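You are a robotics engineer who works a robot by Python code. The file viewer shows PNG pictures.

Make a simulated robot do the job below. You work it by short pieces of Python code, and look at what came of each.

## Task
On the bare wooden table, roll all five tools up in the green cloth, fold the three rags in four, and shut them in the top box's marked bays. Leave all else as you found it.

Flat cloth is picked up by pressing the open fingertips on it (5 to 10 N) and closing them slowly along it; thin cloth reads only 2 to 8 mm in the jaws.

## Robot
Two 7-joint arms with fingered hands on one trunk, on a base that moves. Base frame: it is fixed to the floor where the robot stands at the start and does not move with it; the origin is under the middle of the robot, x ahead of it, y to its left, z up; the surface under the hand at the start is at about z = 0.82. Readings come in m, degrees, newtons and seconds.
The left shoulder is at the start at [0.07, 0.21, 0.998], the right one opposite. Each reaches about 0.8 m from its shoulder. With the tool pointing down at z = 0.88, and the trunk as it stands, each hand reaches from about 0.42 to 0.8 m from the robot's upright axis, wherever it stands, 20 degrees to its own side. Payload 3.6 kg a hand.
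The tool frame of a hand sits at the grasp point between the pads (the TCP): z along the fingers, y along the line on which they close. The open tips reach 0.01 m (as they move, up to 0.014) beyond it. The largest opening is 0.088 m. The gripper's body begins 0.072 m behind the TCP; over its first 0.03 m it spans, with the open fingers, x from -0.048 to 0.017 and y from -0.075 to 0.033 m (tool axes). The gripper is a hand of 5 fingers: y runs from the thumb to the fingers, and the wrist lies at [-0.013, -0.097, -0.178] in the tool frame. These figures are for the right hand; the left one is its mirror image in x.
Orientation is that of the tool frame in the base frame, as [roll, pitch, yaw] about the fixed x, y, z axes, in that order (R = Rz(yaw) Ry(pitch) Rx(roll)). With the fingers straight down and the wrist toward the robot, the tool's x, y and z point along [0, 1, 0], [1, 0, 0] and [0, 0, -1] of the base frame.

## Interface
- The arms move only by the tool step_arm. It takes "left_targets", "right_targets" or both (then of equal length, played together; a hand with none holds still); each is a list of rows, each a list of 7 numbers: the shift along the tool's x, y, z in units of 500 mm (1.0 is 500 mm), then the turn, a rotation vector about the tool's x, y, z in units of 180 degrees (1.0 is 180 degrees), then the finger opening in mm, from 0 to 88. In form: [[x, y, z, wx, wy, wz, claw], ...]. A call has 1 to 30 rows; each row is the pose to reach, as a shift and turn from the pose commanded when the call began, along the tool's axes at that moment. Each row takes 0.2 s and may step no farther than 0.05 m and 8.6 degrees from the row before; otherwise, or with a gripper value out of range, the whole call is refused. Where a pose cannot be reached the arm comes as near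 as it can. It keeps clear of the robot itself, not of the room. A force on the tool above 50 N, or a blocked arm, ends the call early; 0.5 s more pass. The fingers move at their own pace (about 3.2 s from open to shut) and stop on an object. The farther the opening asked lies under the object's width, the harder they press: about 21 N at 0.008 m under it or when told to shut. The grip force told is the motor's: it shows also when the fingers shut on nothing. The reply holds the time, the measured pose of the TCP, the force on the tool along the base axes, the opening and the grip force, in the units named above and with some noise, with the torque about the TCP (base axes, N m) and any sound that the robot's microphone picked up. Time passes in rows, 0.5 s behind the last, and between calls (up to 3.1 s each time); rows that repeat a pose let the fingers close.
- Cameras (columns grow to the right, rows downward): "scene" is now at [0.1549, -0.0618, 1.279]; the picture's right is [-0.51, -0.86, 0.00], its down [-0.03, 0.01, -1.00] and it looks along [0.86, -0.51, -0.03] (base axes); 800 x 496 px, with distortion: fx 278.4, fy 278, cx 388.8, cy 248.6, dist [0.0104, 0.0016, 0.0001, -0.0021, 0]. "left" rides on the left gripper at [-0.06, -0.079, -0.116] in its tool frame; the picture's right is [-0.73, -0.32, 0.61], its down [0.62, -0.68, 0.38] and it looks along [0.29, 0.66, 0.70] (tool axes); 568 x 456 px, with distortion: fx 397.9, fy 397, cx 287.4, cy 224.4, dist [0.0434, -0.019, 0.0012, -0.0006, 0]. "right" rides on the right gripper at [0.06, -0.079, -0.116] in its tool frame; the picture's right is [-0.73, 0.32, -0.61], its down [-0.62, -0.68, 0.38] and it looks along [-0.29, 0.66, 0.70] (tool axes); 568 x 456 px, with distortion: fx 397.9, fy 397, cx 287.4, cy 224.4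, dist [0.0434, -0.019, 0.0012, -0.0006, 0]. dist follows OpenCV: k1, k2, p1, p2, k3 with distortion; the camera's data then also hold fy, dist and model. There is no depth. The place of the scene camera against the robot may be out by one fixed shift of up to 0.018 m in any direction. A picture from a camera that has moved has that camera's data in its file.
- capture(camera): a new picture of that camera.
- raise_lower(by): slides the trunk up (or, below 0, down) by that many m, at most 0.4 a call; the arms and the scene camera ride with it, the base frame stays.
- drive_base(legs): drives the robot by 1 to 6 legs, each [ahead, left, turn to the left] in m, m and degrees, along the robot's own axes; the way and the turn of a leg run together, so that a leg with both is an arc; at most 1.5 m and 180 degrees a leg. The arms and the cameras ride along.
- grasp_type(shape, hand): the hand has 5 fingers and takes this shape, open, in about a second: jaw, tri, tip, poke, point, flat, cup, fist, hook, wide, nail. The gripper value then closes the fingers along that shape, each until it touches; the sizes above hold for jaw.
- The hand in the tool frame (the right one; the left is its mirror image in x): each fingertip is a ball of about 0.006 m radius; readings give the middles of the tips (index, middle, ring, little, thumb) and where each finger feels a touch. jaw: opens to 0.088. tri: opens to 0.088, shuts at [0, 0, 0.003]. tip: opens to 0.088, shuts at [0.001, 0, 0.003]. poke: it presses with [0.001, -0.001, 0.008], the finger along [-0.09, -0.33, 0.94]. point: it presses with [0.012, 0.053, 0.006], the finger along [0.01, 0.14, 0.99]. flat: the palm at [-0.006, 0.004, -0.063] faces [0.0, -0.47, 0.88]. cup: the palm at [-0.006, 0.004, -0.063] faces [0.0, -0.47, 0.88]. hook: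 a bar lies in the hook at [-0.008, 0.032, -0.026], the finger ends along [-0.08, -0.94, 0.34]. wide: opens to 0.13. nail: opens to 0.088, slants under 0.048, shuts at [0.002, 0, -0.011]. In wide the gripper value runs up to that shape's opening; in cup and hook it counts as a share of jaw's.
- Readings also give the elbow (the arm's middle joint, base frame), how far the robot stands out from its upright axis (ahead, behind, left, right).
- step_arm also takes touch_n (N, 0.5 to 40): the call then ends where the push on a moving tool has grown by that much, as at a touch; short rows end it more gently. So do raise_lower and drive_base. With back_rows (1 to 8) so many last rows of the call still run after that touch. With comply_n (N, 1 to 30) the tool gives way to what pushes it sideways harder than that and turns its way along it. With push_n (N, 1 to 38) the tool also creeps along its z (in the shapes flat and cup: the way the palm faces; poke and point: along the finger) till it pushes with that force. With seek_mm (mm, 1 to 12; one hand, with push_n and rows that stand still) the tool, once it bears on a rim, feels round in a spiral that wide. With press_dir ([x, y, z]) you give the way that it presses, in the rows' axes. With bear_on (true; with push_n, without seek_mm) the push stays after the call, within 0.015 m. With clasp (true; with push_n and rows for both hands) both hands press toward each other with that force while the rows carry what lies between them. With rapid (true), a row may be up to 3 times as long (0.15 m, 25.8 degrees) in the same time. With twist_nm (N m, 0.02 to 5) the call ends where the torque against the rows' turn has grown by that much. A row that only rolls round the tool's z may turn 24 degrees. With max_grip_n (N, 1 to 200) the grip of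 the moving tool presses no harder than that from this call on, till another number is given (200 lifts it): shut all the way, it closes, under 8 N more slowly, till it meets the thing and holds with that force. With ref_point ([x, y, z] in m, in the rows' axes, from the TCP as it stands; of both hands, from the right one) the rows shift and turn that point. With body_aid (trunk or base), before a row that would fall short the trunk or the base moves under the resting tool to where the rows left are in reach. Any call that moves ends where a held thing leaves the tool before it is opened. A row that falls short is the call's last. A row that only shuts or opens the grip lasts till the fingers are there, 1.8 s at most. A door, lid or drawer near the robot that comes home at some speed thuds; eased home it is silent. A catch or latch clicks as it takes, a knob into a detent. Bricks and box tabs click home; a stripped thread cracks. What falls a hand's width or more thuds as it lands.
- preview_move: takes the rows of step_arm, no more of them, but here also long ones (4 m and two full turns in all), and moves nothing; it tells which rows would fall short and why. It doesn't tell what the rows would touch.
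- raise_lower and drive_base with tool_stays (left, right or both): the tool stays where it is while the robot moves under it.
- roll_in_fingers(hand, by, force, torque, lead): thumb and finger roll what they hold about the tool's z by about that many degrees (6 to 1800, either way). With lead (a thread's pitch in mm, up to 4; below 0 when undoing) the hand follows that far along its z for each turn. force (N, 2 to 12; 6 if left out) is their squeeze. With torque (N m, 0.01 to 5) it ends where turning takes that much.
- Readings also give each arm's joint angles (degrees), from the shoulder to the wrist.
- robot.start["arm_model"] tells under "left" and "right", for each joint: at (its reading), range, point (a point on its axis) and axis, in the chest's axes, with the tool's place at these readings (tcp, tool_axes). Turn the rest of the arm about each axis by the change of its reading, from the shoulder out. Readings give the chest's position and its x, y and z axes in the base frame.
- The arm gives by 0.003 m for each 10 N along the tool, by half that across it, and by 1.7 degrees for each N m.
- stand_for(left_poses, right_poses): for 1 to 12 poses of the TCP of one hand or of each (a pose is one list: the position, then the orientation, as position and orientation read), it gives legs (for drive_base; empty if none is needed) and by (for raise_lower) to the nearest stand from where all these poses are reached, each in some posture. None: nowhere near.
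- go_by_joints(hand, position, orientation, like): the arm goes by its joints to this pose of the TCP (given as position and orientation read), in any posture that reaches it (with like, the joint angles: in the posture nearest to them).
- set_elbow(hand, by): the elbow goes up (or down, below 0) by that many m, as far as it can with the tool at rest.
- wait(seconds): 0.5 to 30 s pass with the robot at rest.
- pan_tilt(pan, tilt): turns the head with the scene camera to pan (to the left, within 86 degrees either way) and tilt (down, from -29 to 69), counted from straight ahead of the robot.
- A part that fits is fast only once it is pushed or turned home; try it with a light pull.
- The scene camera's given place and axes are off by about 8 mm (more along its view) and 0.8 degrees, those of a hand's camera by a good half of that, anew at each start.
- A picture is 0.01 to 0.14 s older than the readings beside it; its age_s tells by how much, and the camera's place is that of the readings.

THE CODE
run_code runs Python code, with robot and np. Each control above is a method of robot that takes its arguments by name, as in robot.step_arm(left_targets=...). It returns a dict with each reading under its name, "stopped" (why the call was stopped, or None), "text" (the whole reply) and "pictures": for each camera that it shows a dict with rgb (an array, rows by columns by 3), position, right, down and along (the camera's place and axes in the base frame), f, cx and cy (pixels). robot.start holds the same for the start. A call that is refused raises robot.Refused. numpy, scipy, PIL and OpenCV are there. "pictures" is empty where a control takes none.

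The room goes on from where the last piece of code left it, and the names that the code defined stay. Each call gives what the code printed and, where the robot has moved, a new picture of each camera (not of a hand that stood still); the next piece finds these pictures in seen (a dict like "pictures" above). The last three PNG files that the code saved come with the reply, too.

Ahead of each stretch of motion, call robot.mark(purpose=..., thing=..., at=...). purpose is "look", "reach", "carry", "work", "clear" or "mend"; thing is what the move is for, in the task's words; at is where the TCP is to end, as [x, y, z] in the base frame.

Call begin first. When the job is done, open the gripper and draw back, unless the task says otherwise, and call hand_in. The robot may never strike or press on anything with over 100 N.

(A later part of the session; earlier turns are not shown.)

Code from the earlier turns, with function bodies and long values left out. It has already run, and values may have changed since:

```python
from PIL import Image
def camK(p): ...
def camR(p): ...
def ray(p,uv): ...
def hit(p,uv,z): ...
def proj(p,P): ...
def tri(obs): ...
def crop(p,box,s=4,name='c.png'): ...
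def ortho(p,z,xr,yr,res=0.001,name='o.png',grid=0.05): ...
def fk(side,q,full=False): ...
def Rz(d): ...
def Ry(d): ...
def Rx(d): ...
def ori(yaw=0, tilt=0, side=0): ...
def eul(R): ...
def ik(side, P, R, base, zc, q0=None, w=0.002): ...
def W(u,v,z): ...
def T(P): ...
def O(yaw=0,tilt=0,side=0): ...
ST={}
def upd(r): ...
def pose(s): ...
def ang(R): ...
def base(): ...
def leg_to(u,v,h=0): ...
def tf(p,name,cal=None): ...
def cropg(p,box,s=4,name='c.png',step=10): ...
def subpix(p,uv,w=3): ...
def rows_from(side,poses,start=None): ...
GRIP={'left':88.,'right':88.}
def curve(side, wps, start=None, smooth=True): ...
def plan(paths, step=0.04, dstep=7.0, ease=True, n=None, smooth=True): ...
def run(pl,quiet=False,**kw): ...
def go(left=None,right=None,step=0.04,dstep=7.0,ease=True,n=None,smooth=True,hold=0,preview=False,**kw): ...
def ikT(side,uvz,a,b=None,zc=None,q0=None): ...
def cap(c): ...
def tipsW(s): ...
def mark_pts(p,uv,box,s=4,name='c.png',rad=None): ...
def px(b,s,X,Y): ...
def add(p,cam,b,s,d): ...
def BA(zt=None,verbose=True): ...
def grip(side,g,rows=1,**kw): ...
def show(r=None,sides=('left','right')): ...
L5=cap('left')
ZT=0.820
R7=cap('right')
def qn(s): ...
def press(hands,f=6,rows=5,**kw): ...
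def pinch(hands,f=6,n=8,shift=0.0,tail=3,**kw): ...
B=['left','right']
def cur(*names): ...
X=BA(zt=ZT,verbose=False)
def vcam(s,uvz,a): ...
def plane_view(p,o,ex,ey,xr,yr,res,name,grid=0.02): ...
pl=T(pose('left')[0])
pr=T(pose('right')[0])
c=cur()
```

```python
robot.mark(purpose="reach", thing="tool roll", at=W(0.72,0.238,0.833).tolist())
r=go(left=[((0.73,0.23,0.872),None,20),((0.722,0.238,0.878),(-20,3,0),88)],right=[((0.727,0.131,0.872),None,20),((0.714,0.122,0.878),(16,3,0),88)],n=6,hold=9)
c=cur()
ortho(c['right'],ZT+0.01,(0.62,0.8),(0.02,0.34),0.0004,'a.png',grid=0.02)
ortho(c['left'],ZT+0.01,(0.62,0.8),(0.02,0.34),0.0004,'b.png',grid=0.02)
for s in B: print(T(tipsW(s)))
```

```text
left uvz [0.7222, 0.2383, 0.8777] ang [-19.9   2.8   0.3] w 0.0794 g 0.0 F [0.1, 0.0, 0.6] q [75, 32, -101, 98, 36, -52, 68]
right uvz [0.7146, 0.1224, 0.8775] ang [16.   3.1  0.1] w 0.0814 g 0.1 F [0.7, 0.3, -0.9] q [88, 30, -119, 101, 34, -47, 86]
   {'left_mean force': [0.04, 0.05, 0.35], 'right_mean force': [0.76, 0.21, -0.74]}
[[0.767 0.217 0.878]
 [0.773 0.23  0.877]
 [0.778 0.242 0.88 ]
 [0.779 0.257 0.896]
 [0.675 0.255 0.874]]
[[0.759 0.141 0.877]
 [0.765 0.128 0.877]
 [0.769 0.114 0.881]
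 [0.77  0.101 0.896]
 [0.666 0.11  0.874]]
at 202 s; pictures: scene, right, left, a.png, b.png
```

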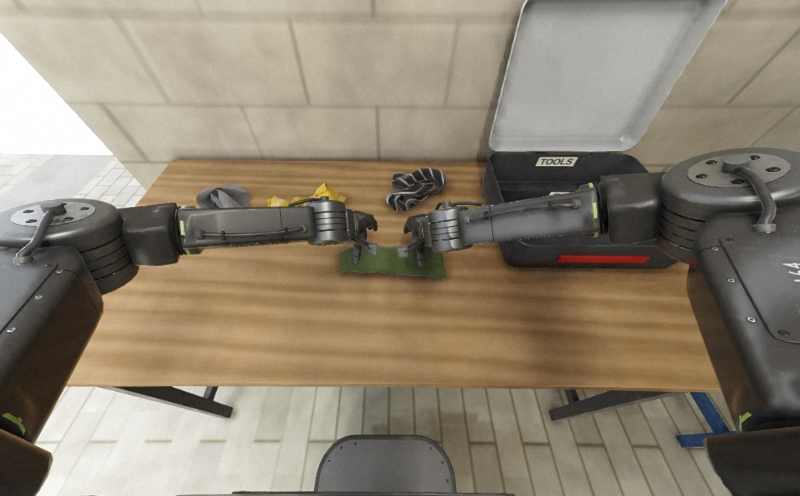

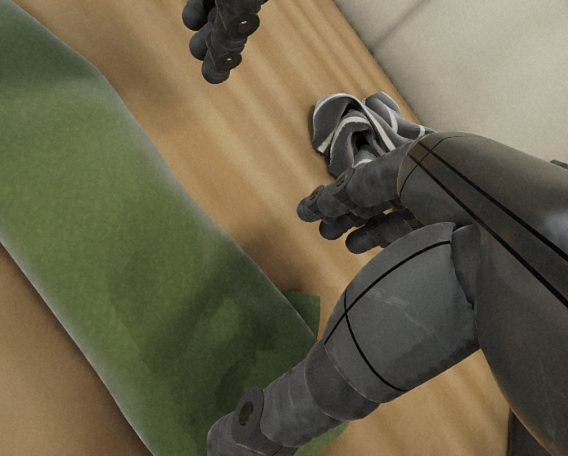

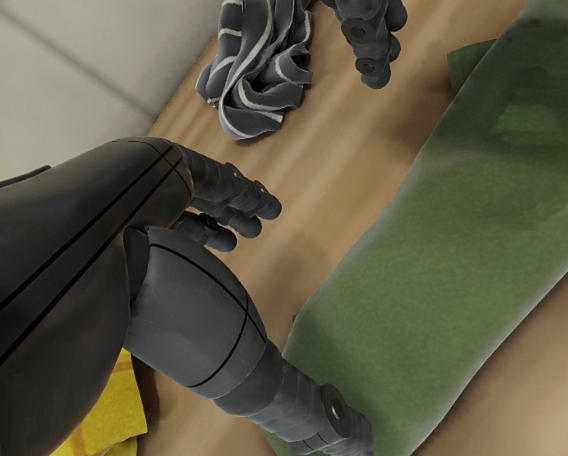

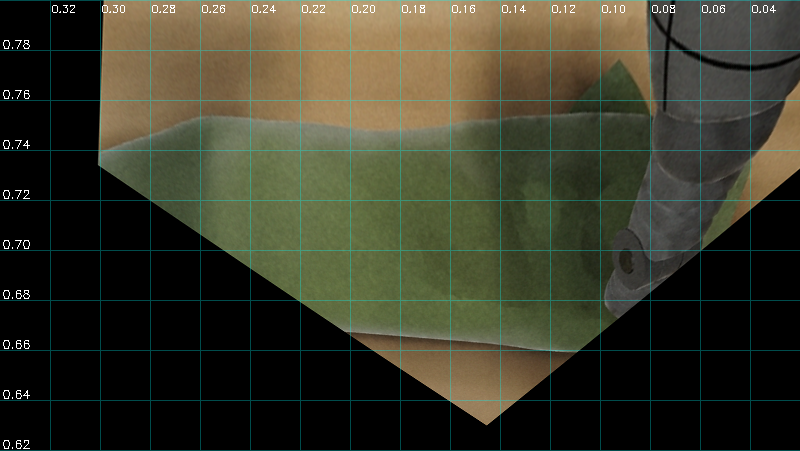

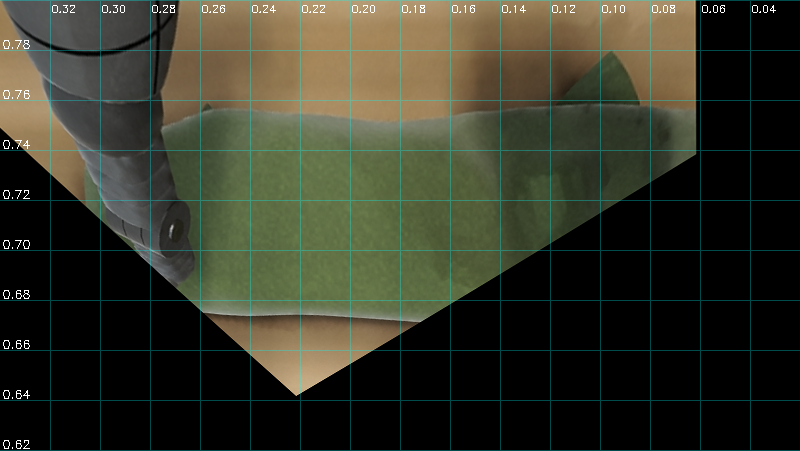

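```python
r=go(left=[((0.714,0.238,0.862),),((0.713,0.238,0.8325),)],right=[((0.707,0.124,0.862),),((0.706,0.124,0.8325),)],step=0.012)
rows=[[0,0,0,0,0,0,float(g)] for g in np.r_[np.linspace(84,20,14),10,0,0,0]]
r=upd(robot.step_arm(right_targets=rows,left_targets=rows,max_grip_n=25)); GRIP['right']=GRIP['left']=0
show(r)
for s in B: print(T(tipsW(s)))
```

```text
left uvz [0.7136, 0.2374, 0.8325] ang [-19.9   2.8   0.3] w 0.0794 g 0.1 F [0.0, 0.1, 0.5] q [70, 30, -102, 94, 29, -49, 71]
right uvz [0.7059, 0.1231, 0.8321] ang [16.   3.1  0.1] w 0.0814 g 0.0 F [0.3, 0.1, 0.2] q [82, 28, -120, 97, 27, -46, 90]
left uvz [0.7142, 0.2372, 0.8344] ang [-19.9   3.    0.3] w 0.0141 g 20.8 F [0.7, -1.2, 5.7] q [70, 30, -102, 94, 29, -49, 71]
   touch [[-0.0067, 0.0154, -0.007], None, None, None, [-0.0008, -0.0052, 0.0064]]
right uvz [0.7059, 0.1233, 0.8332] ang [15.9  3.2  0.1] w 0.0173 g 18.6 F [1.7, 0.9, 1.0] q [82, 28, -120, 97, 27, -46, 90]
   touch [[0.0074, 0.0214, -0.014], None, None, None, [0.0, -0.0033, -0.0099]]
   {'left_mean force': [-0.13, -0.3, 1.61], 'right_mean force': [0.78, 0.25, 0.28]}
[[0.724 0.229 0.832]
 [0.729 0.242 0.833]
 [0.733 0.256 0.834]
 [0.735 0.268 0.846]
 [0.709 0.237 0.835]]
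[[0.721 0.132 0.831]
 [0.722 0.118 0.832]
 [0.724 0.105 0.833]
 [0.729 0.093 0.844]
 [0.701 0.124 0.834]]
at 213 s; pictures: scene, right, left
```

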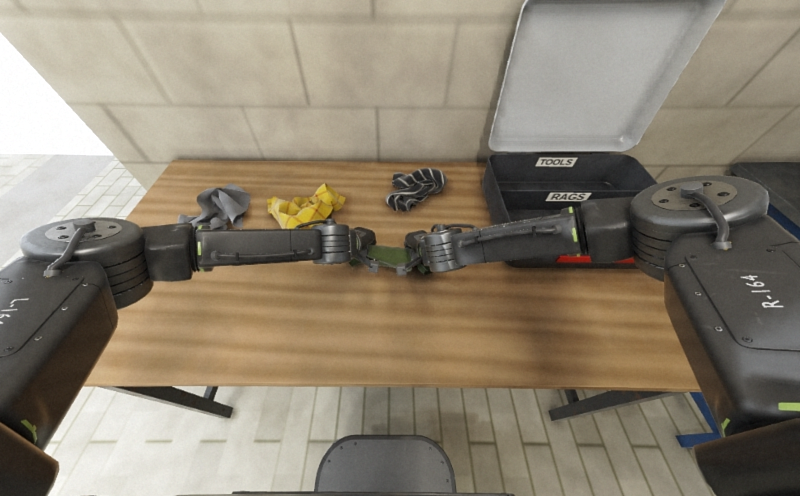

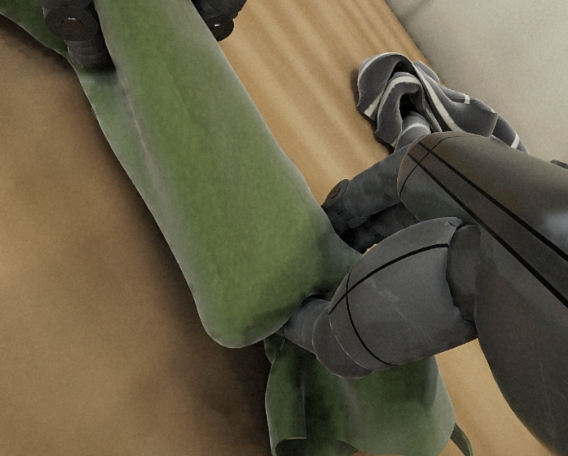

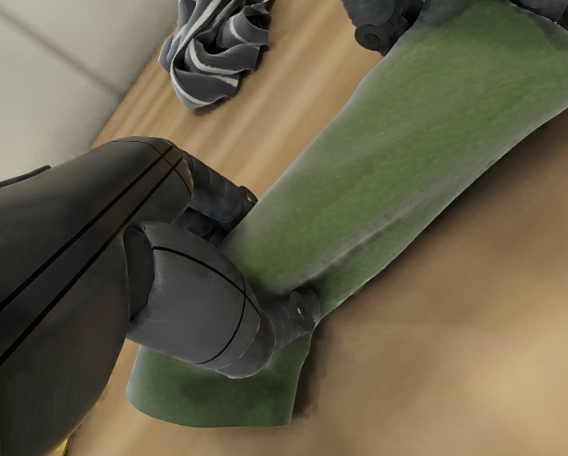

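```python
robot.mark(purpose="carry", thing="tool roll", at=W(0.945,-0.20,0.85).tolist())
r=go(left=[((0.714,0.237,0.89),)],right=[((0.708,0.123,0.889),)],step=0.008,hold=2)
for s in B: print(ST[s+'_fingertips'],ST[s+'_wrist_torque'])
```

```text
left uvz [0.7132, 0.2378, 0.8877] ang [-19.8   3.    0.3] w 0.0124 g 21.5 F [0.3, 0.6, -1.3] q [75, 33, -100, 101, 35, -55, 69]
   touch [[-0.0083, 0.0164, -0.0069], None, None, None, [-0.0049, -0.0035, -0.0095]]
right uvz [0.7086, 0.1229, 0.8886] ang [15.9  3.1  0.1] w 0.0129 g 20.9 F [0.2, 0.5, -2.7] q [90, 31, -120, 104, 35, -49, 87]
   touch [[0.0075, 0.0203, -0.0144], None, None, None, [0.0006, -0.0034, -0.0118]]
   {'left_mean force': [0.27, 0.34, -1.25], 'right_mean force': [0.22, 0.56, -2.48]}
[[-0.0044, 0.0111, 0.0025], [0.0087, 0.0087, 0.0012], [0.023, 0.0079, 0.0005], [0.0357, 0.0078, -0.0094], [-0.0029, -0.0028, -0.0011]] [-0.08, -0.02, 0.0]
[[0.0037, 0.0141, 0.0018], [-0.0087, 0.0087, 0.0009], [-0.0235, 0.0091, -0.0007], [-0.0356, 0.0108, -0.0101], [0.0026, -0.002, 0.0001]] [0.0, 0.04, -0.06]
at 216 s; pictures: scene, right, left
```

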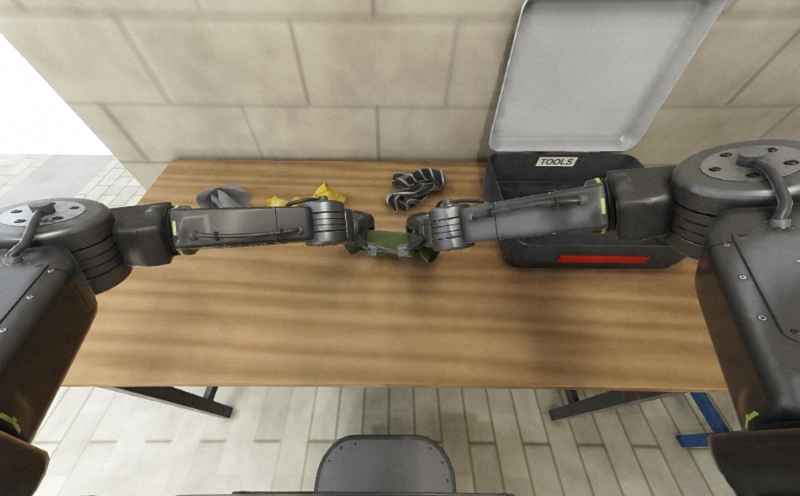

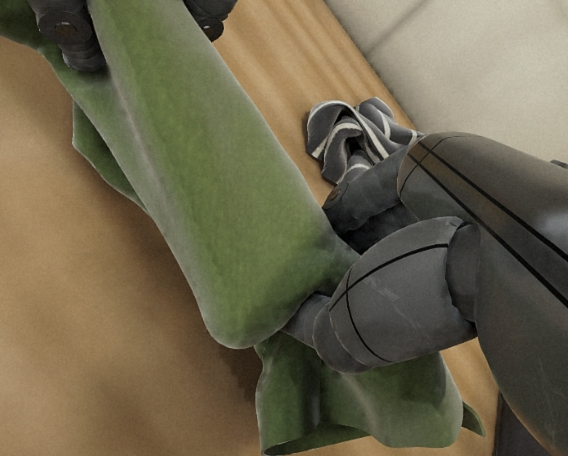

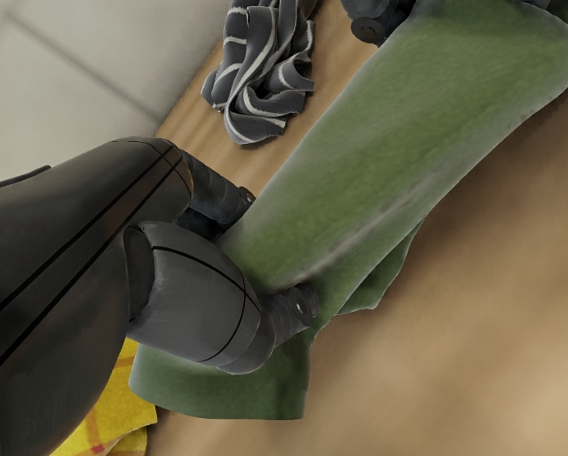

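```python
r=go(left=[((0.714,0.237,1.01),)],right=[((0.710,0.123,1.01),)],step=0.025)
r=upd(robot.drive_base(legs=[leg_to(0.25,-0.235)])); show(r); print(base())
```

```text
left uvz [0.7145, 0.2376, 1.0103] ang [-19.9   3.    0.3] w 0.0124 g 20.9 F [-0.3, 2.3, -1.7] q [90, 35, -96, 108, 52, -63, 64]
   touch [[-0.0078, 0.016, -0.0068], None, None, None, [-0.0044, -0.0023, -0.0101]]
right uvz [0.71, 0.1232, 1.0093] ang [15.8  3.1  0.2] w 0.0128 g 21.4 F [0.7, -1.4, -2.2] q [107, 34, -117, 111, 55, -53, 78]
   touch [[0.0065, 0.0202, -0.0155], None, None, None, [0.0011, -0.0036, -0.012]]
left uvz [0.8019, -0.1876, 1.0104] ang [-19.8   3.    0.2] w 0.0112 g 21.5 F [0.0, 2.8, -1.4] q [90, 35, -96, 108, 52, -63, 64]
   touch [[-0.009, 0.0155, -0.0078], None, None, None, [-0.0039, -0.0029, -0.01]]
right uvz [0.7976, -0.3021, 1.01] ang [16.1  2.9  0. ] w 0.0124 g 21.2 F [0.3, -2.2, -1.9] q [107, 34, -117, 111, 56, -53, 78]
   touch [[0.0072, 0.02, -0.0143], None, None, None, [0.0011, -0.0037, -0.012]]
[ 0.255 -0.241 -0.1  ]
at 229 s; pictures: scene, right, left
```

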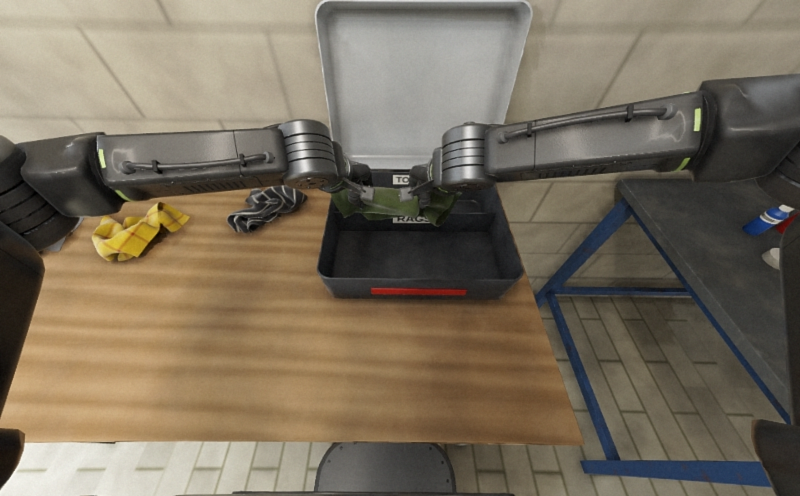

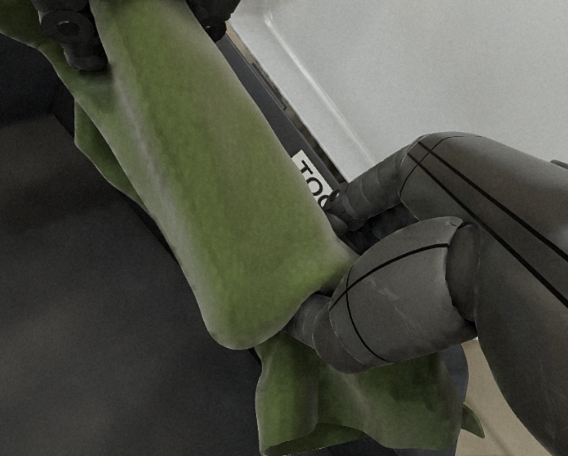

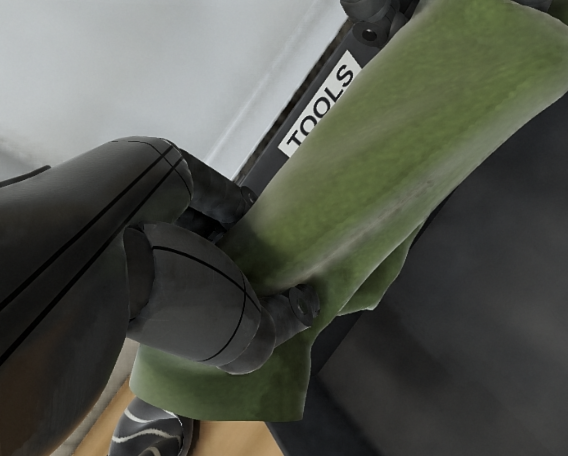

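```python
c=cur()
pts=[X[k] for k in('s1','s2','s3','s4','t1','t4','r3','r4')]
mark_pts(c['scene'],proj(c['scene'],pts),(300,150,540,310),5,'a.png')
mark_pts(c['left'],proj(c['left'],[X[k] for k in('t1','t2','t3','t4')]),(230,0,430,200),4,'b.png')
print(hit(c['scene'],[(331,197),(345,217),(440,226),(457,200)],0.99))
b=base()
for zc in(1.227,1.16):
  print(ikT('left',(0.95,-0.225,0.85),(-20,4,0),zc=zc,q0=qn('left')),ikT('right',(0.946,-0.34,0.85),(16,4,0),zc=zc,q0=qn('right')))
```

```text
[[ 0.842 -0.117  0.99 ]
 [ 0.783 -0.153  0.99 ]
 [ 0.76  -0.339  0.99 ]
 [ 0.834 -0.383  0.99 ]]
(array([ 70.,   5., -96.,  40.,  62., -33.,  31.]), np.float64(0.0), np.float64(0.0), array([ 0.612, -0.034,  1.121])) (array([  80.,   16., -118.,   52.,   68.,  -24.,   46.]), np.float64(0.0), np.float64(0.0), array([ 0.618, -0.509,  1.161]))
(array([ 77.,  11., -95.,  52.,  61., -40.,  36.]), np.float64(0.0), np.float64(0.0), array([ 0.622, -0.003,  1.091])) (array([  88.,   20., -116.,   63.,   70.,  -31.,   47.]), np.float64(0.0), np.float64(0.0), array([ 0.618, -0.533,  1.137]))
at 230 s; pictures: a.png, b.png
```

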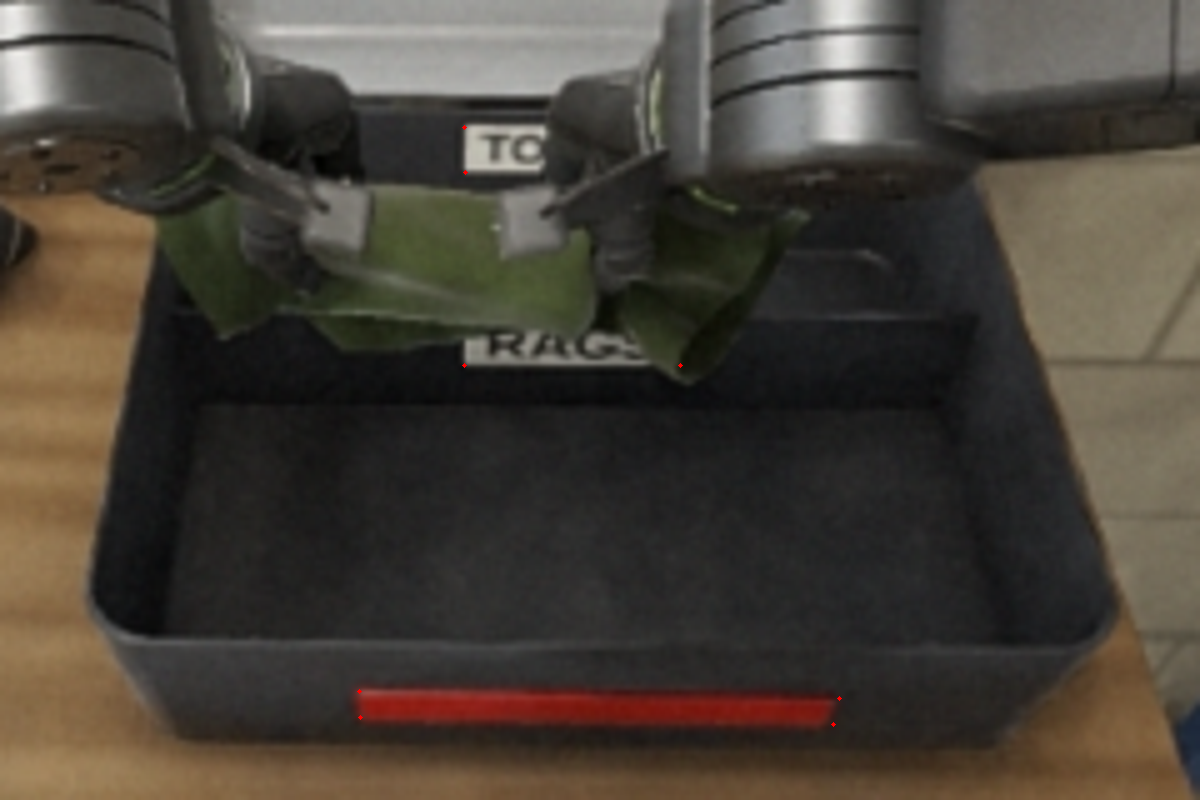

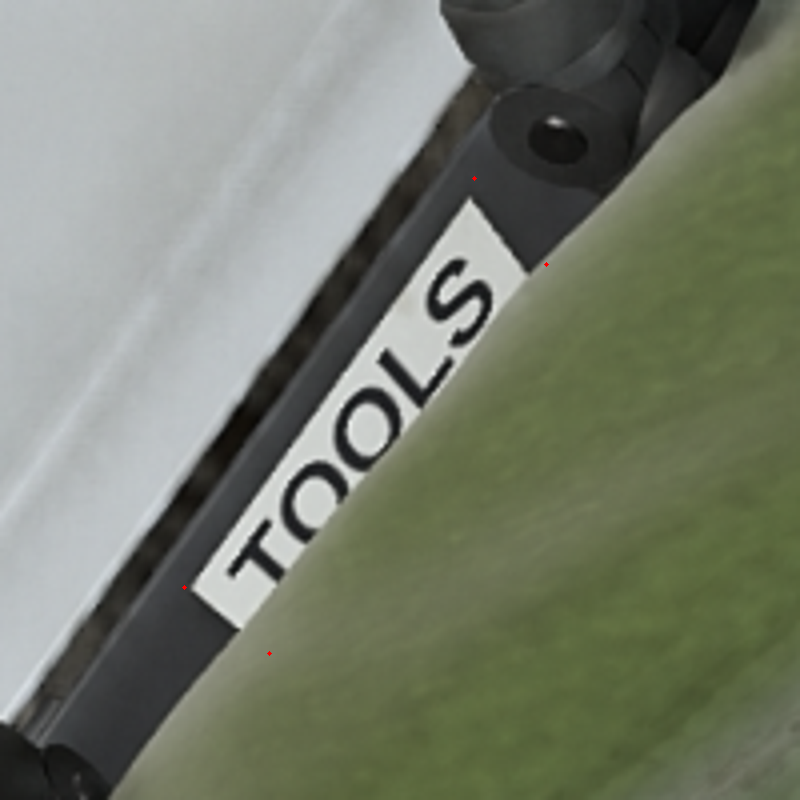

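```python
r=upd(robot.raise_lower(by=-0.05)); show(r)
pl=T(pose('left')[0]);pr=T(pose('right')[0]); d=pr-pl; d[1]=-0.1155; d[2]=0; print(d)
pts=[(0.85,-0.222,0.942),(0.90,-0.232,0.935),(0.938,-0.232,0.925),(0.944,-0.232,0.90),(0.948,-0.232,0.875)]
Lw=[(np.array(p),(-20,3,0)) for p in pts]; Rw=[(np.array(p)+d,(16,3,0)) for p in pts]
go(left=Lw,right=Rw,step=0.016,preview=True)
r=go(left=Lw,right=Rw,step=0.016)
```

```text
left uvz [0.802, -0.188, 0.9609] ang [-19.8   3.1   0.3] w 0.0112 g 21.0 F [-0.1, 1.7, -1.3] q [90, 35, -96, 108, 52, -63, 64]
   touch [[-0.0107, 0.0147, -0.0071], None, None, None, [-0.0038, -0.0034, -0.0105]]
right uvz [0.7978, -0.3029, 0.9605] ang [16.1  2.9  0. ] w 0.0124 g 21.0 F [0.1, -1.3, -1.5] q [107, 34, -117, 111, 56, -53, 77]
   touch [[0.0072, 0.0194, -0.0142], None, None, None, [0.0007, -0.0035, -0.0118]]
[-0.004 -0.116  0.   ]
14 rows; every row is in reach
left fingertips at the last pose, as now bent (base frame): [[0.974, -0.156, 0.872], [0.975, -0.143, 0.874], [0.977, -0.128, 0.875], [0.981, -0.116, 0.885], [0.96, -0.151, 0.876]]
right fingertips at the last pose, as now bent (base frame): [[0.982, -0.255, 0.873], [0.981, -0.269, 0.873], [0.987, -0.282, 0.875], [0.992, -0.293, 0.885], [0.967, -0.262, 0.874]]
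left uvz [0.9475, -0.232, 0.8744] ang [-20.1   3.   -0.2] w 0.0111 g 21.1 F [0.0, 0.6, -0.8] q [80, 10, -94, 54, 63, -44, 36]
   touch [[-0.0104, 0.0163, -0.0073], None, None, None, [-0.0051, -0.0025, -0.0109]]
right uvz [0.9433, -0.347, 0.8747] ang [16.1  3.1  0. ] w 0.0124 g 21.2 F [0.2, 0.0, -1.8] q [92, 22, -119, 66, 74, -32, 45]
   touch [[0.007, 0.0205, -0.0148], None, None, None, [0.0014, -0.004, -0.012]]
at 236 s; pictures: scene, right, left
```

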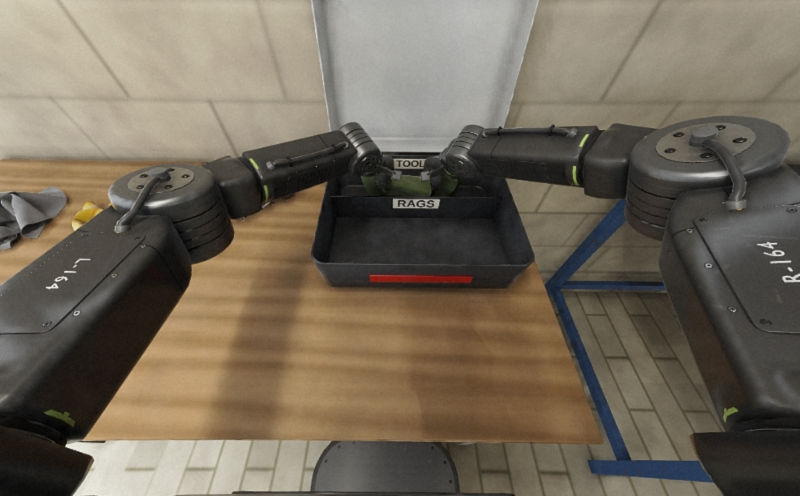

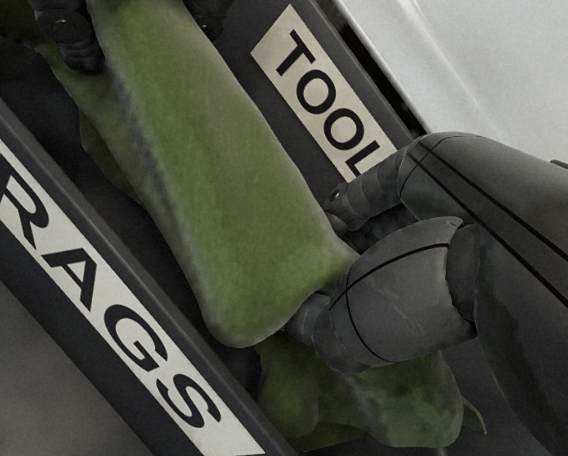

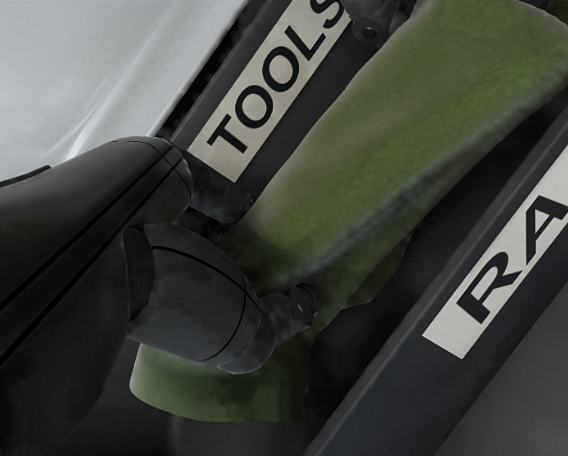

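```python
pts=[(0.956,-0.232,0.858),(0.962,-0.232,0.845),(0.962,-0.232,0.834)]
Lw=[(np.array(p),(-20,3,0)) for p in pts]; Rw=[(np.array(p)+d,(16,3,0)) for p in pts]
r=go(left=Lw,right=Rw,step=0.006,ease=False,touch_n=5)
```

```text
STOPPED: stopped in row 8 (right hand): the force on the tool changed by as much as was asked; the commanded pose now lies on the row's line, as far along as the tool go
left uvz [0.9622, -0.2322, 0.841] ang [-20.    2.7   0.3] w 0.0112 g 21.2 F [-0.5, -0.9, 0.5] q [76, 3, -92, 39, 66, -39, 27]
   touch [[-0.0109, 0.0159, -0.0069], None, None, None, [-0.0052, -0.0032, -0.01]]
right uvz [0.9578, -0.3478, 0.8412] ang [16.  3.  0.] w 0.0126 g 21.3 F [0.0, 0.4, -0.2] q [86, 18, -117, 55, 78, -29, 38]
   touch [[0.0065, 0.0205, -0.0152], None, None, None, [0.001, -0.0042, -0.0125]]
at 239 s; pictures: scene, right, left
```

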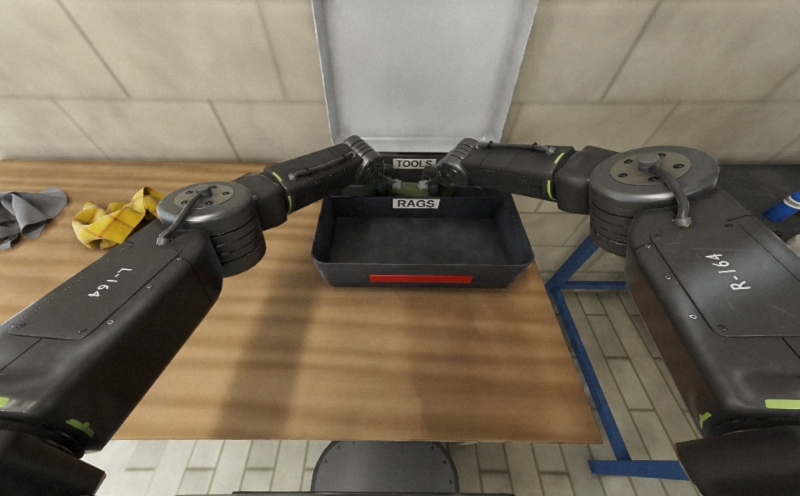

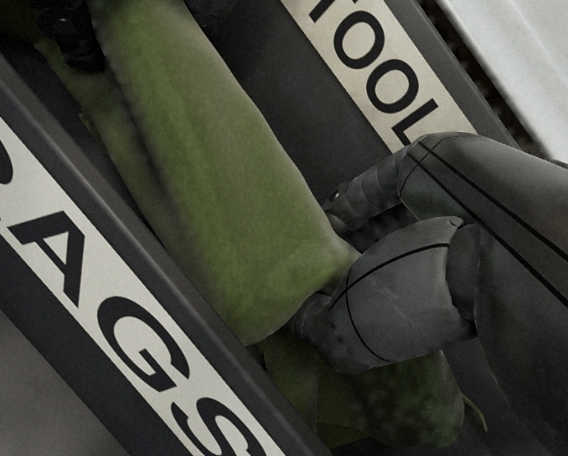

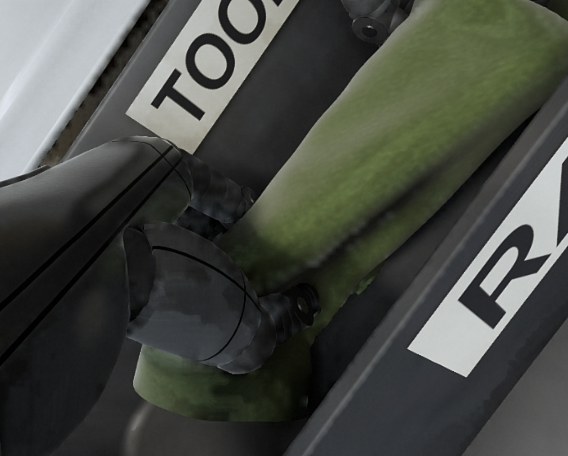

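```python
robot.mark(purpose="clear", thing="tool roll", at=W(0.93,-0.22,0.97).tolist())
GRIP['left']=GRIP['right']=10
r=go(left=[((0.952,-0.232,0.843),None,58)],right=[((0.951,-0.348,0.843),None,58)],n=9,ease=False,hold=2)
for s in B: print(T(tipsW(s)))
r=go(left=[((0.952,-0.231,0.885),)],right=[((0.951,-0.349,0.885),)],step=0.008,touch_n=6)
```

```text
left uvz [0.9517, -0.2321, 0.8428] ang [-20.1   2.8   0.3] w 0.0581 g 0.1 F [0.3, -0.2, 0.0] q [76, 7, -94, 46, 62, -41, 32]
right uvz [0.9508, -0.3478, 0.8417] ang [16.1  3.   0.1] w 0.0568 g 0.0 F [0.9, 0.5, -0.5] q [87, 20, -117, 59, 75, -29, 41]
   {'left_mean force': [-0.12, -0.15, 0.39], 'right_mean force': [0.76, 0.38, -0.48]}
[[ 0.981 -0.248  0.841]
 [ 0.987 -0.235  0.84 ]
 [ 0.993 -0.223  0.844]
 [ 0.998 -0.211  0.856]
 [ 0.918 -0.221  0.839]]
[[ 0.983 -0.334  0.841]
 [ 0.987 -0.347  0.84 ]
 [ 0.992 -0.36   0.843]
 [ 0.994 -0.371  0.855]
 [ 0.917 -0.357  0.837]]
left uvz [0.9516, -0.2306, 0.8844] ang [-20.1   2.8   0.3] w 0.0583 g 0.1 F [0.0, 0.4, 0.1] q [80, 9, -92, 52, 62, -46, 34]
right uvz [0.951, -0.3487, 0.8858] ang [16.1  3.   0.1] w 0.0568 g 0.0 F [0.2, 0.5, -0.8] q [92, 22, -115, 64, 76, -34, 40]
at 244 s; pictures: scene, right, left
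```

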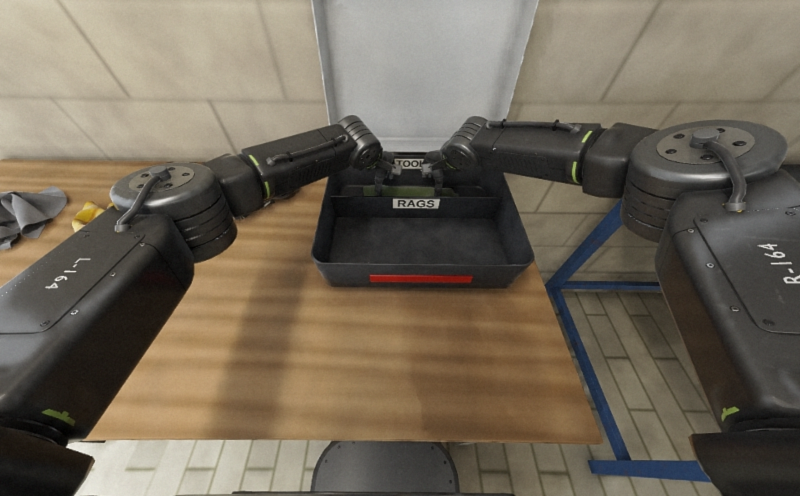

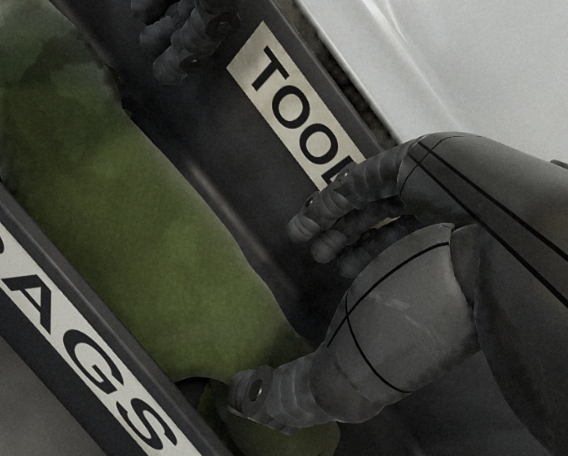

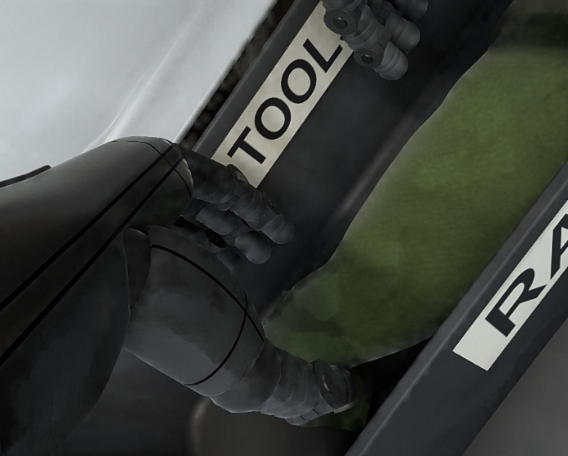

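```python
r=go(left=[((0.95,-0.225,0.93),),((0.945,-0.19,0.99),(-20,0,0))],right=[((0.95,-0.355,0.93),),((0.945,-0.39,0.99),(18,0,0))],step=0.03)
c=cur()
def bright(name,g=0.55):
    im=np.array(Image.open(name)).astype(float)/255; Image.fromarray((im**g*255).astype('u1')).save(name)
ortho(c['right'],0.845,(0.87,1.04),(-0.48,-0.1),0.0004,'a.png',grid=0.02); bright('a.png')
ortho(c['left'],0.845,(0.87,1.04),(-0.48,-0.1),0.0004,'b.png',grid=0.02); bright('b.png')
```

```text
left uvz [0.9446, -0.189, 0.99] ang [-19.7   0.3   0. ] w 0.0583 g 0.0 F [-0.2, -0.1, 0.0] q [90, 18, -89, 62, 72, -57, 30]
right uvz [0.9449, -0.3902, 0.9903] ang [18.   0.   0.1] w 0.057 g 0.0 F [0.8, 0.3, -0.8] q [102, 29, -112, 67, 92, -45, 24]
at 246 s; pictures: scene, right, left, a.png, b.png
```

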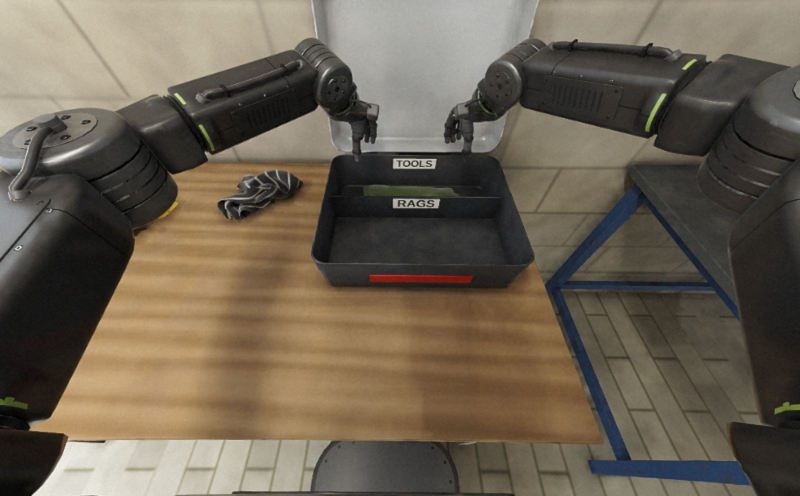

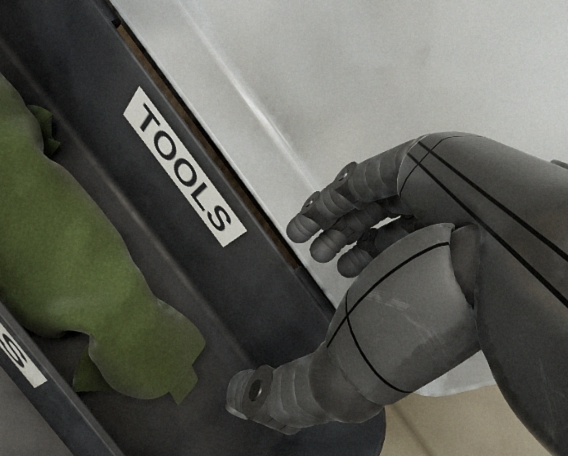

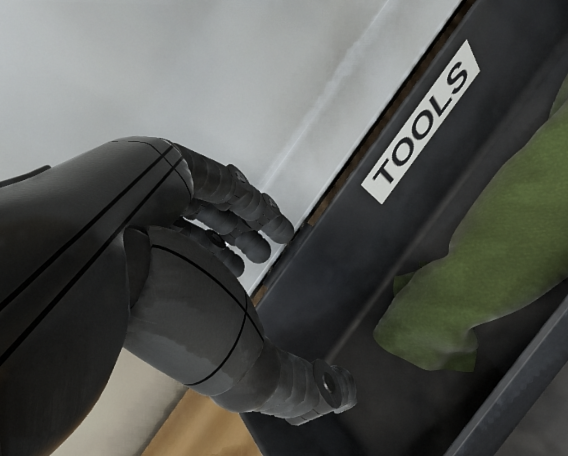

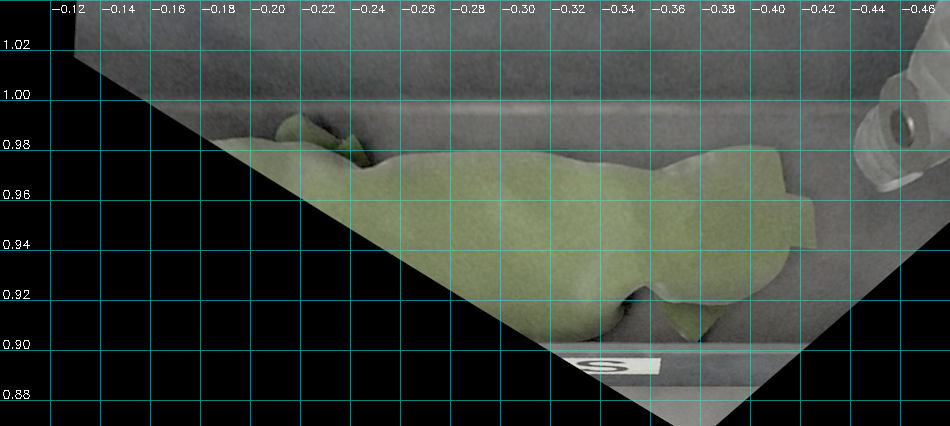

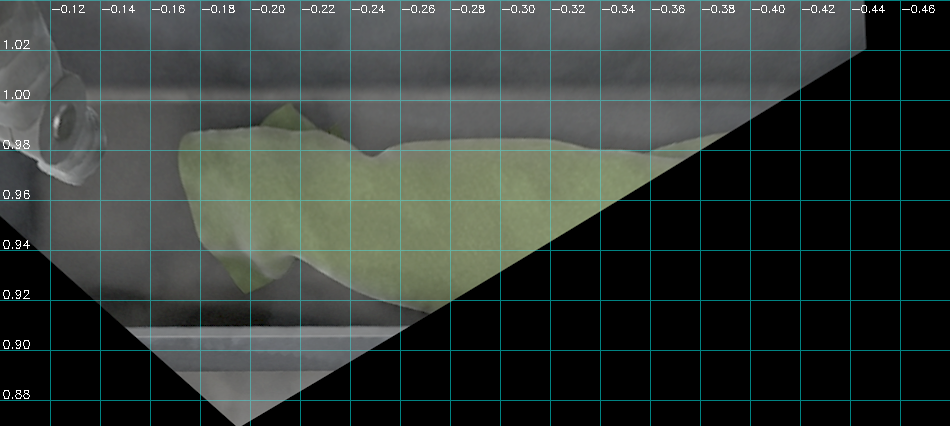

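```python
robot.mark(purpose="reach", thing="striped rag", at=W(0.88,0.2,0.97).tolist())
r=go(left=[((0.90,-0.175,0.99),(-15,8,0),50)],right=[((0.90,-0.44,0.99),(10,8,0),50)],step=0.03)
r=upd(robot.drive_base(legs=[leg_to(0.235,0.16)])); show(r); print(base())
c=cur()
ortho(c['right'],0.845,(0.84,1.12),(-0.06,0.26),0.0004,'a.png',grid=0.02); bright('a.png',0.7)
ortho(c['left'],0.845,(0.84,1.12),(-0.06,0.26),0.0004,'b.png',grid=0.02); bright('b.png',0.7)
ortho(c['scene'],0.845,(0.84,1.12),(-0.06,0.26),0.0004,'c.png',grid=0.02); bright('c.png',0.7)
```

```text
left uvz [0.9009, -0.1755, 0.9898] ang [-15.    7.8  -0.3] w 0.0513 g 0.0 F [-0.1, 0.2, 0.5] q [89, 30, -91, 87, 55, -58, 53]
right uvz [0.8992, -0.4401, 0.9902] ang [10.   7.9 -0.3] w 0.0493 g 0.0 F [0.6, 0.1, -0.7] q [108, 44, -118, 92, 66, -41, 54]
left uvz [0.8806, 0.2257, 0.99] ang [-15.1   7.8  -0.2] w 0.0513 g 0.0 F [0.3, 0.3, 0.7] q [89, 30, -91, 87, 55, -58, 53]
right uvz [0.8791, -0.0387, 0.9891] ang [ 9.9  7.9 -0.2] w 0.0493 g 0.1 F [0.5, -0.3, -0.6] q [108, 44, -118, 92, 66, -41, 54]
[0.232 0.165 0.1  ]
at 250 s; pictures: scene, right, left, a.png, b.png, c.png
```

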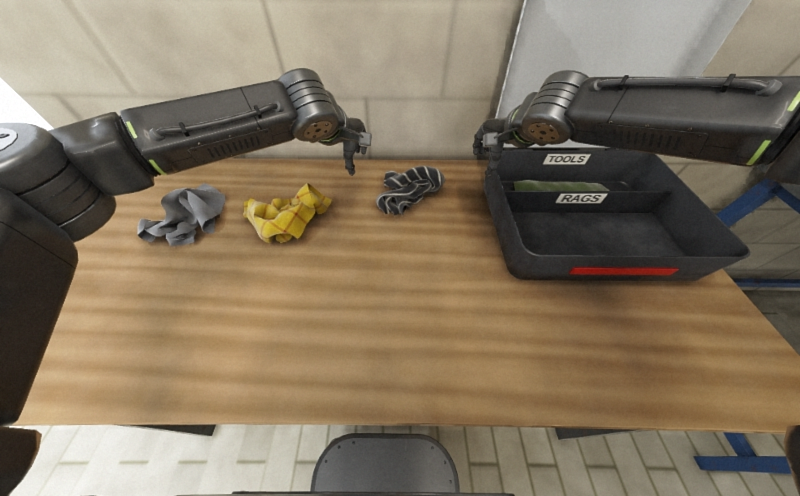

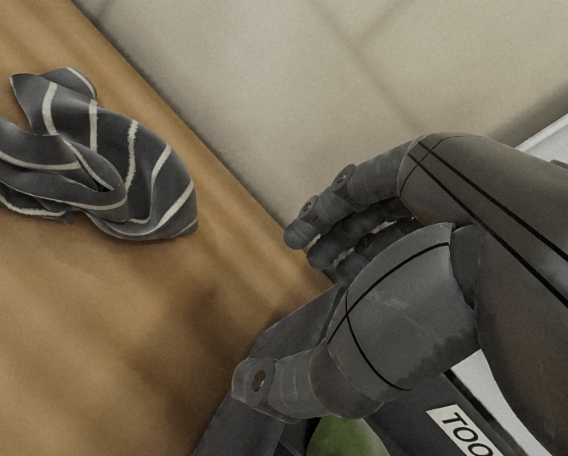

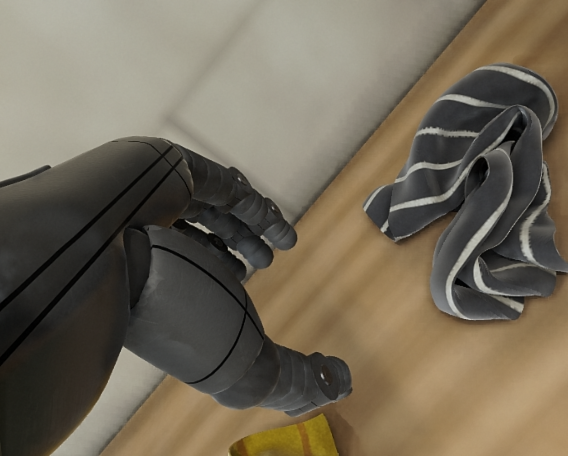

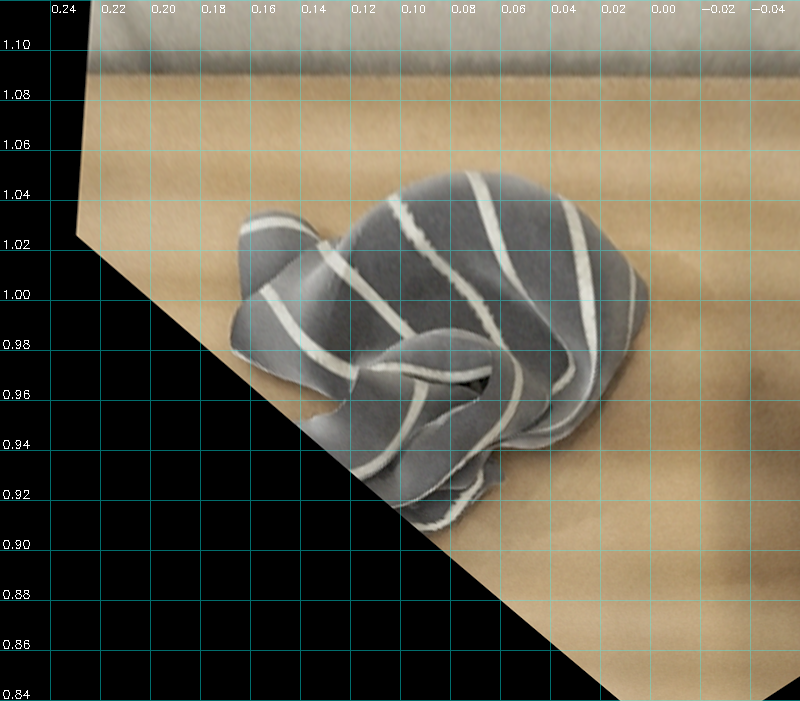

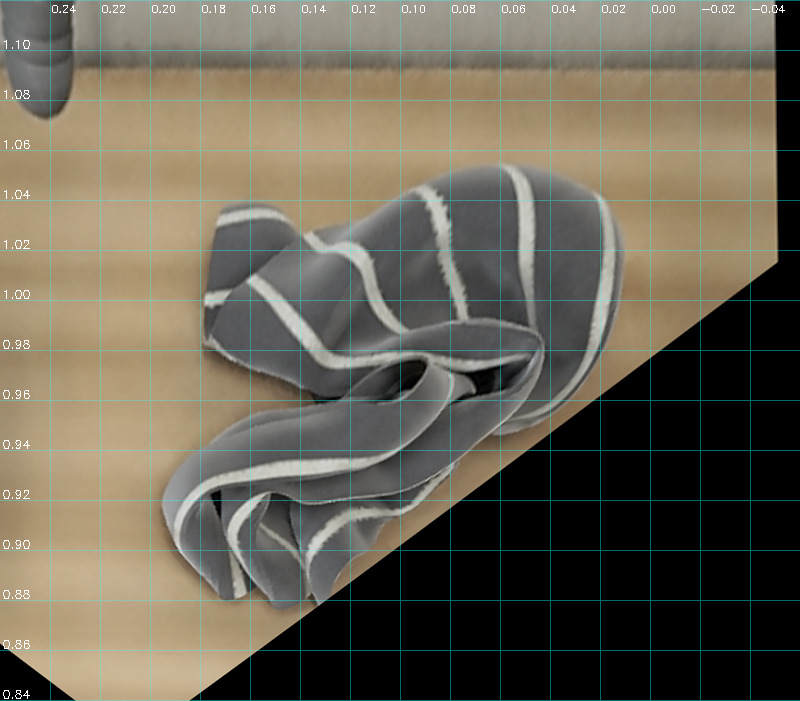

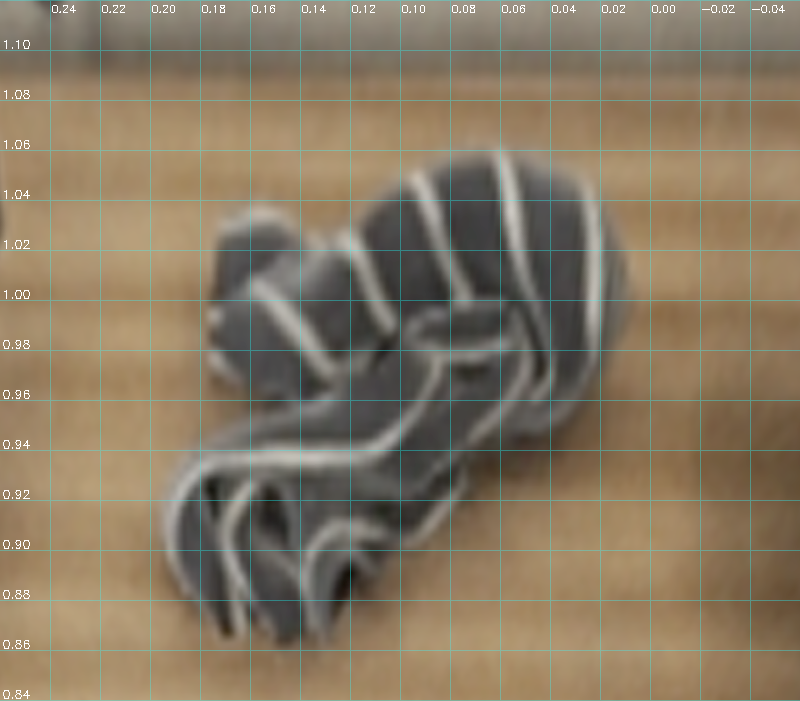

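```python
crop(c['left'],(350,50,568,340),4,'a.png'); bright('a.png',0.7)
crop(L5,(260,0,480,240),5,'b.png'); bright('b.png',0.7)
crop(R7,(330,0,530,150),6,'c.png'); bright('c.png',0.7)
```

```text
at 250 s; pictures: a.png, b.png, c.png
```

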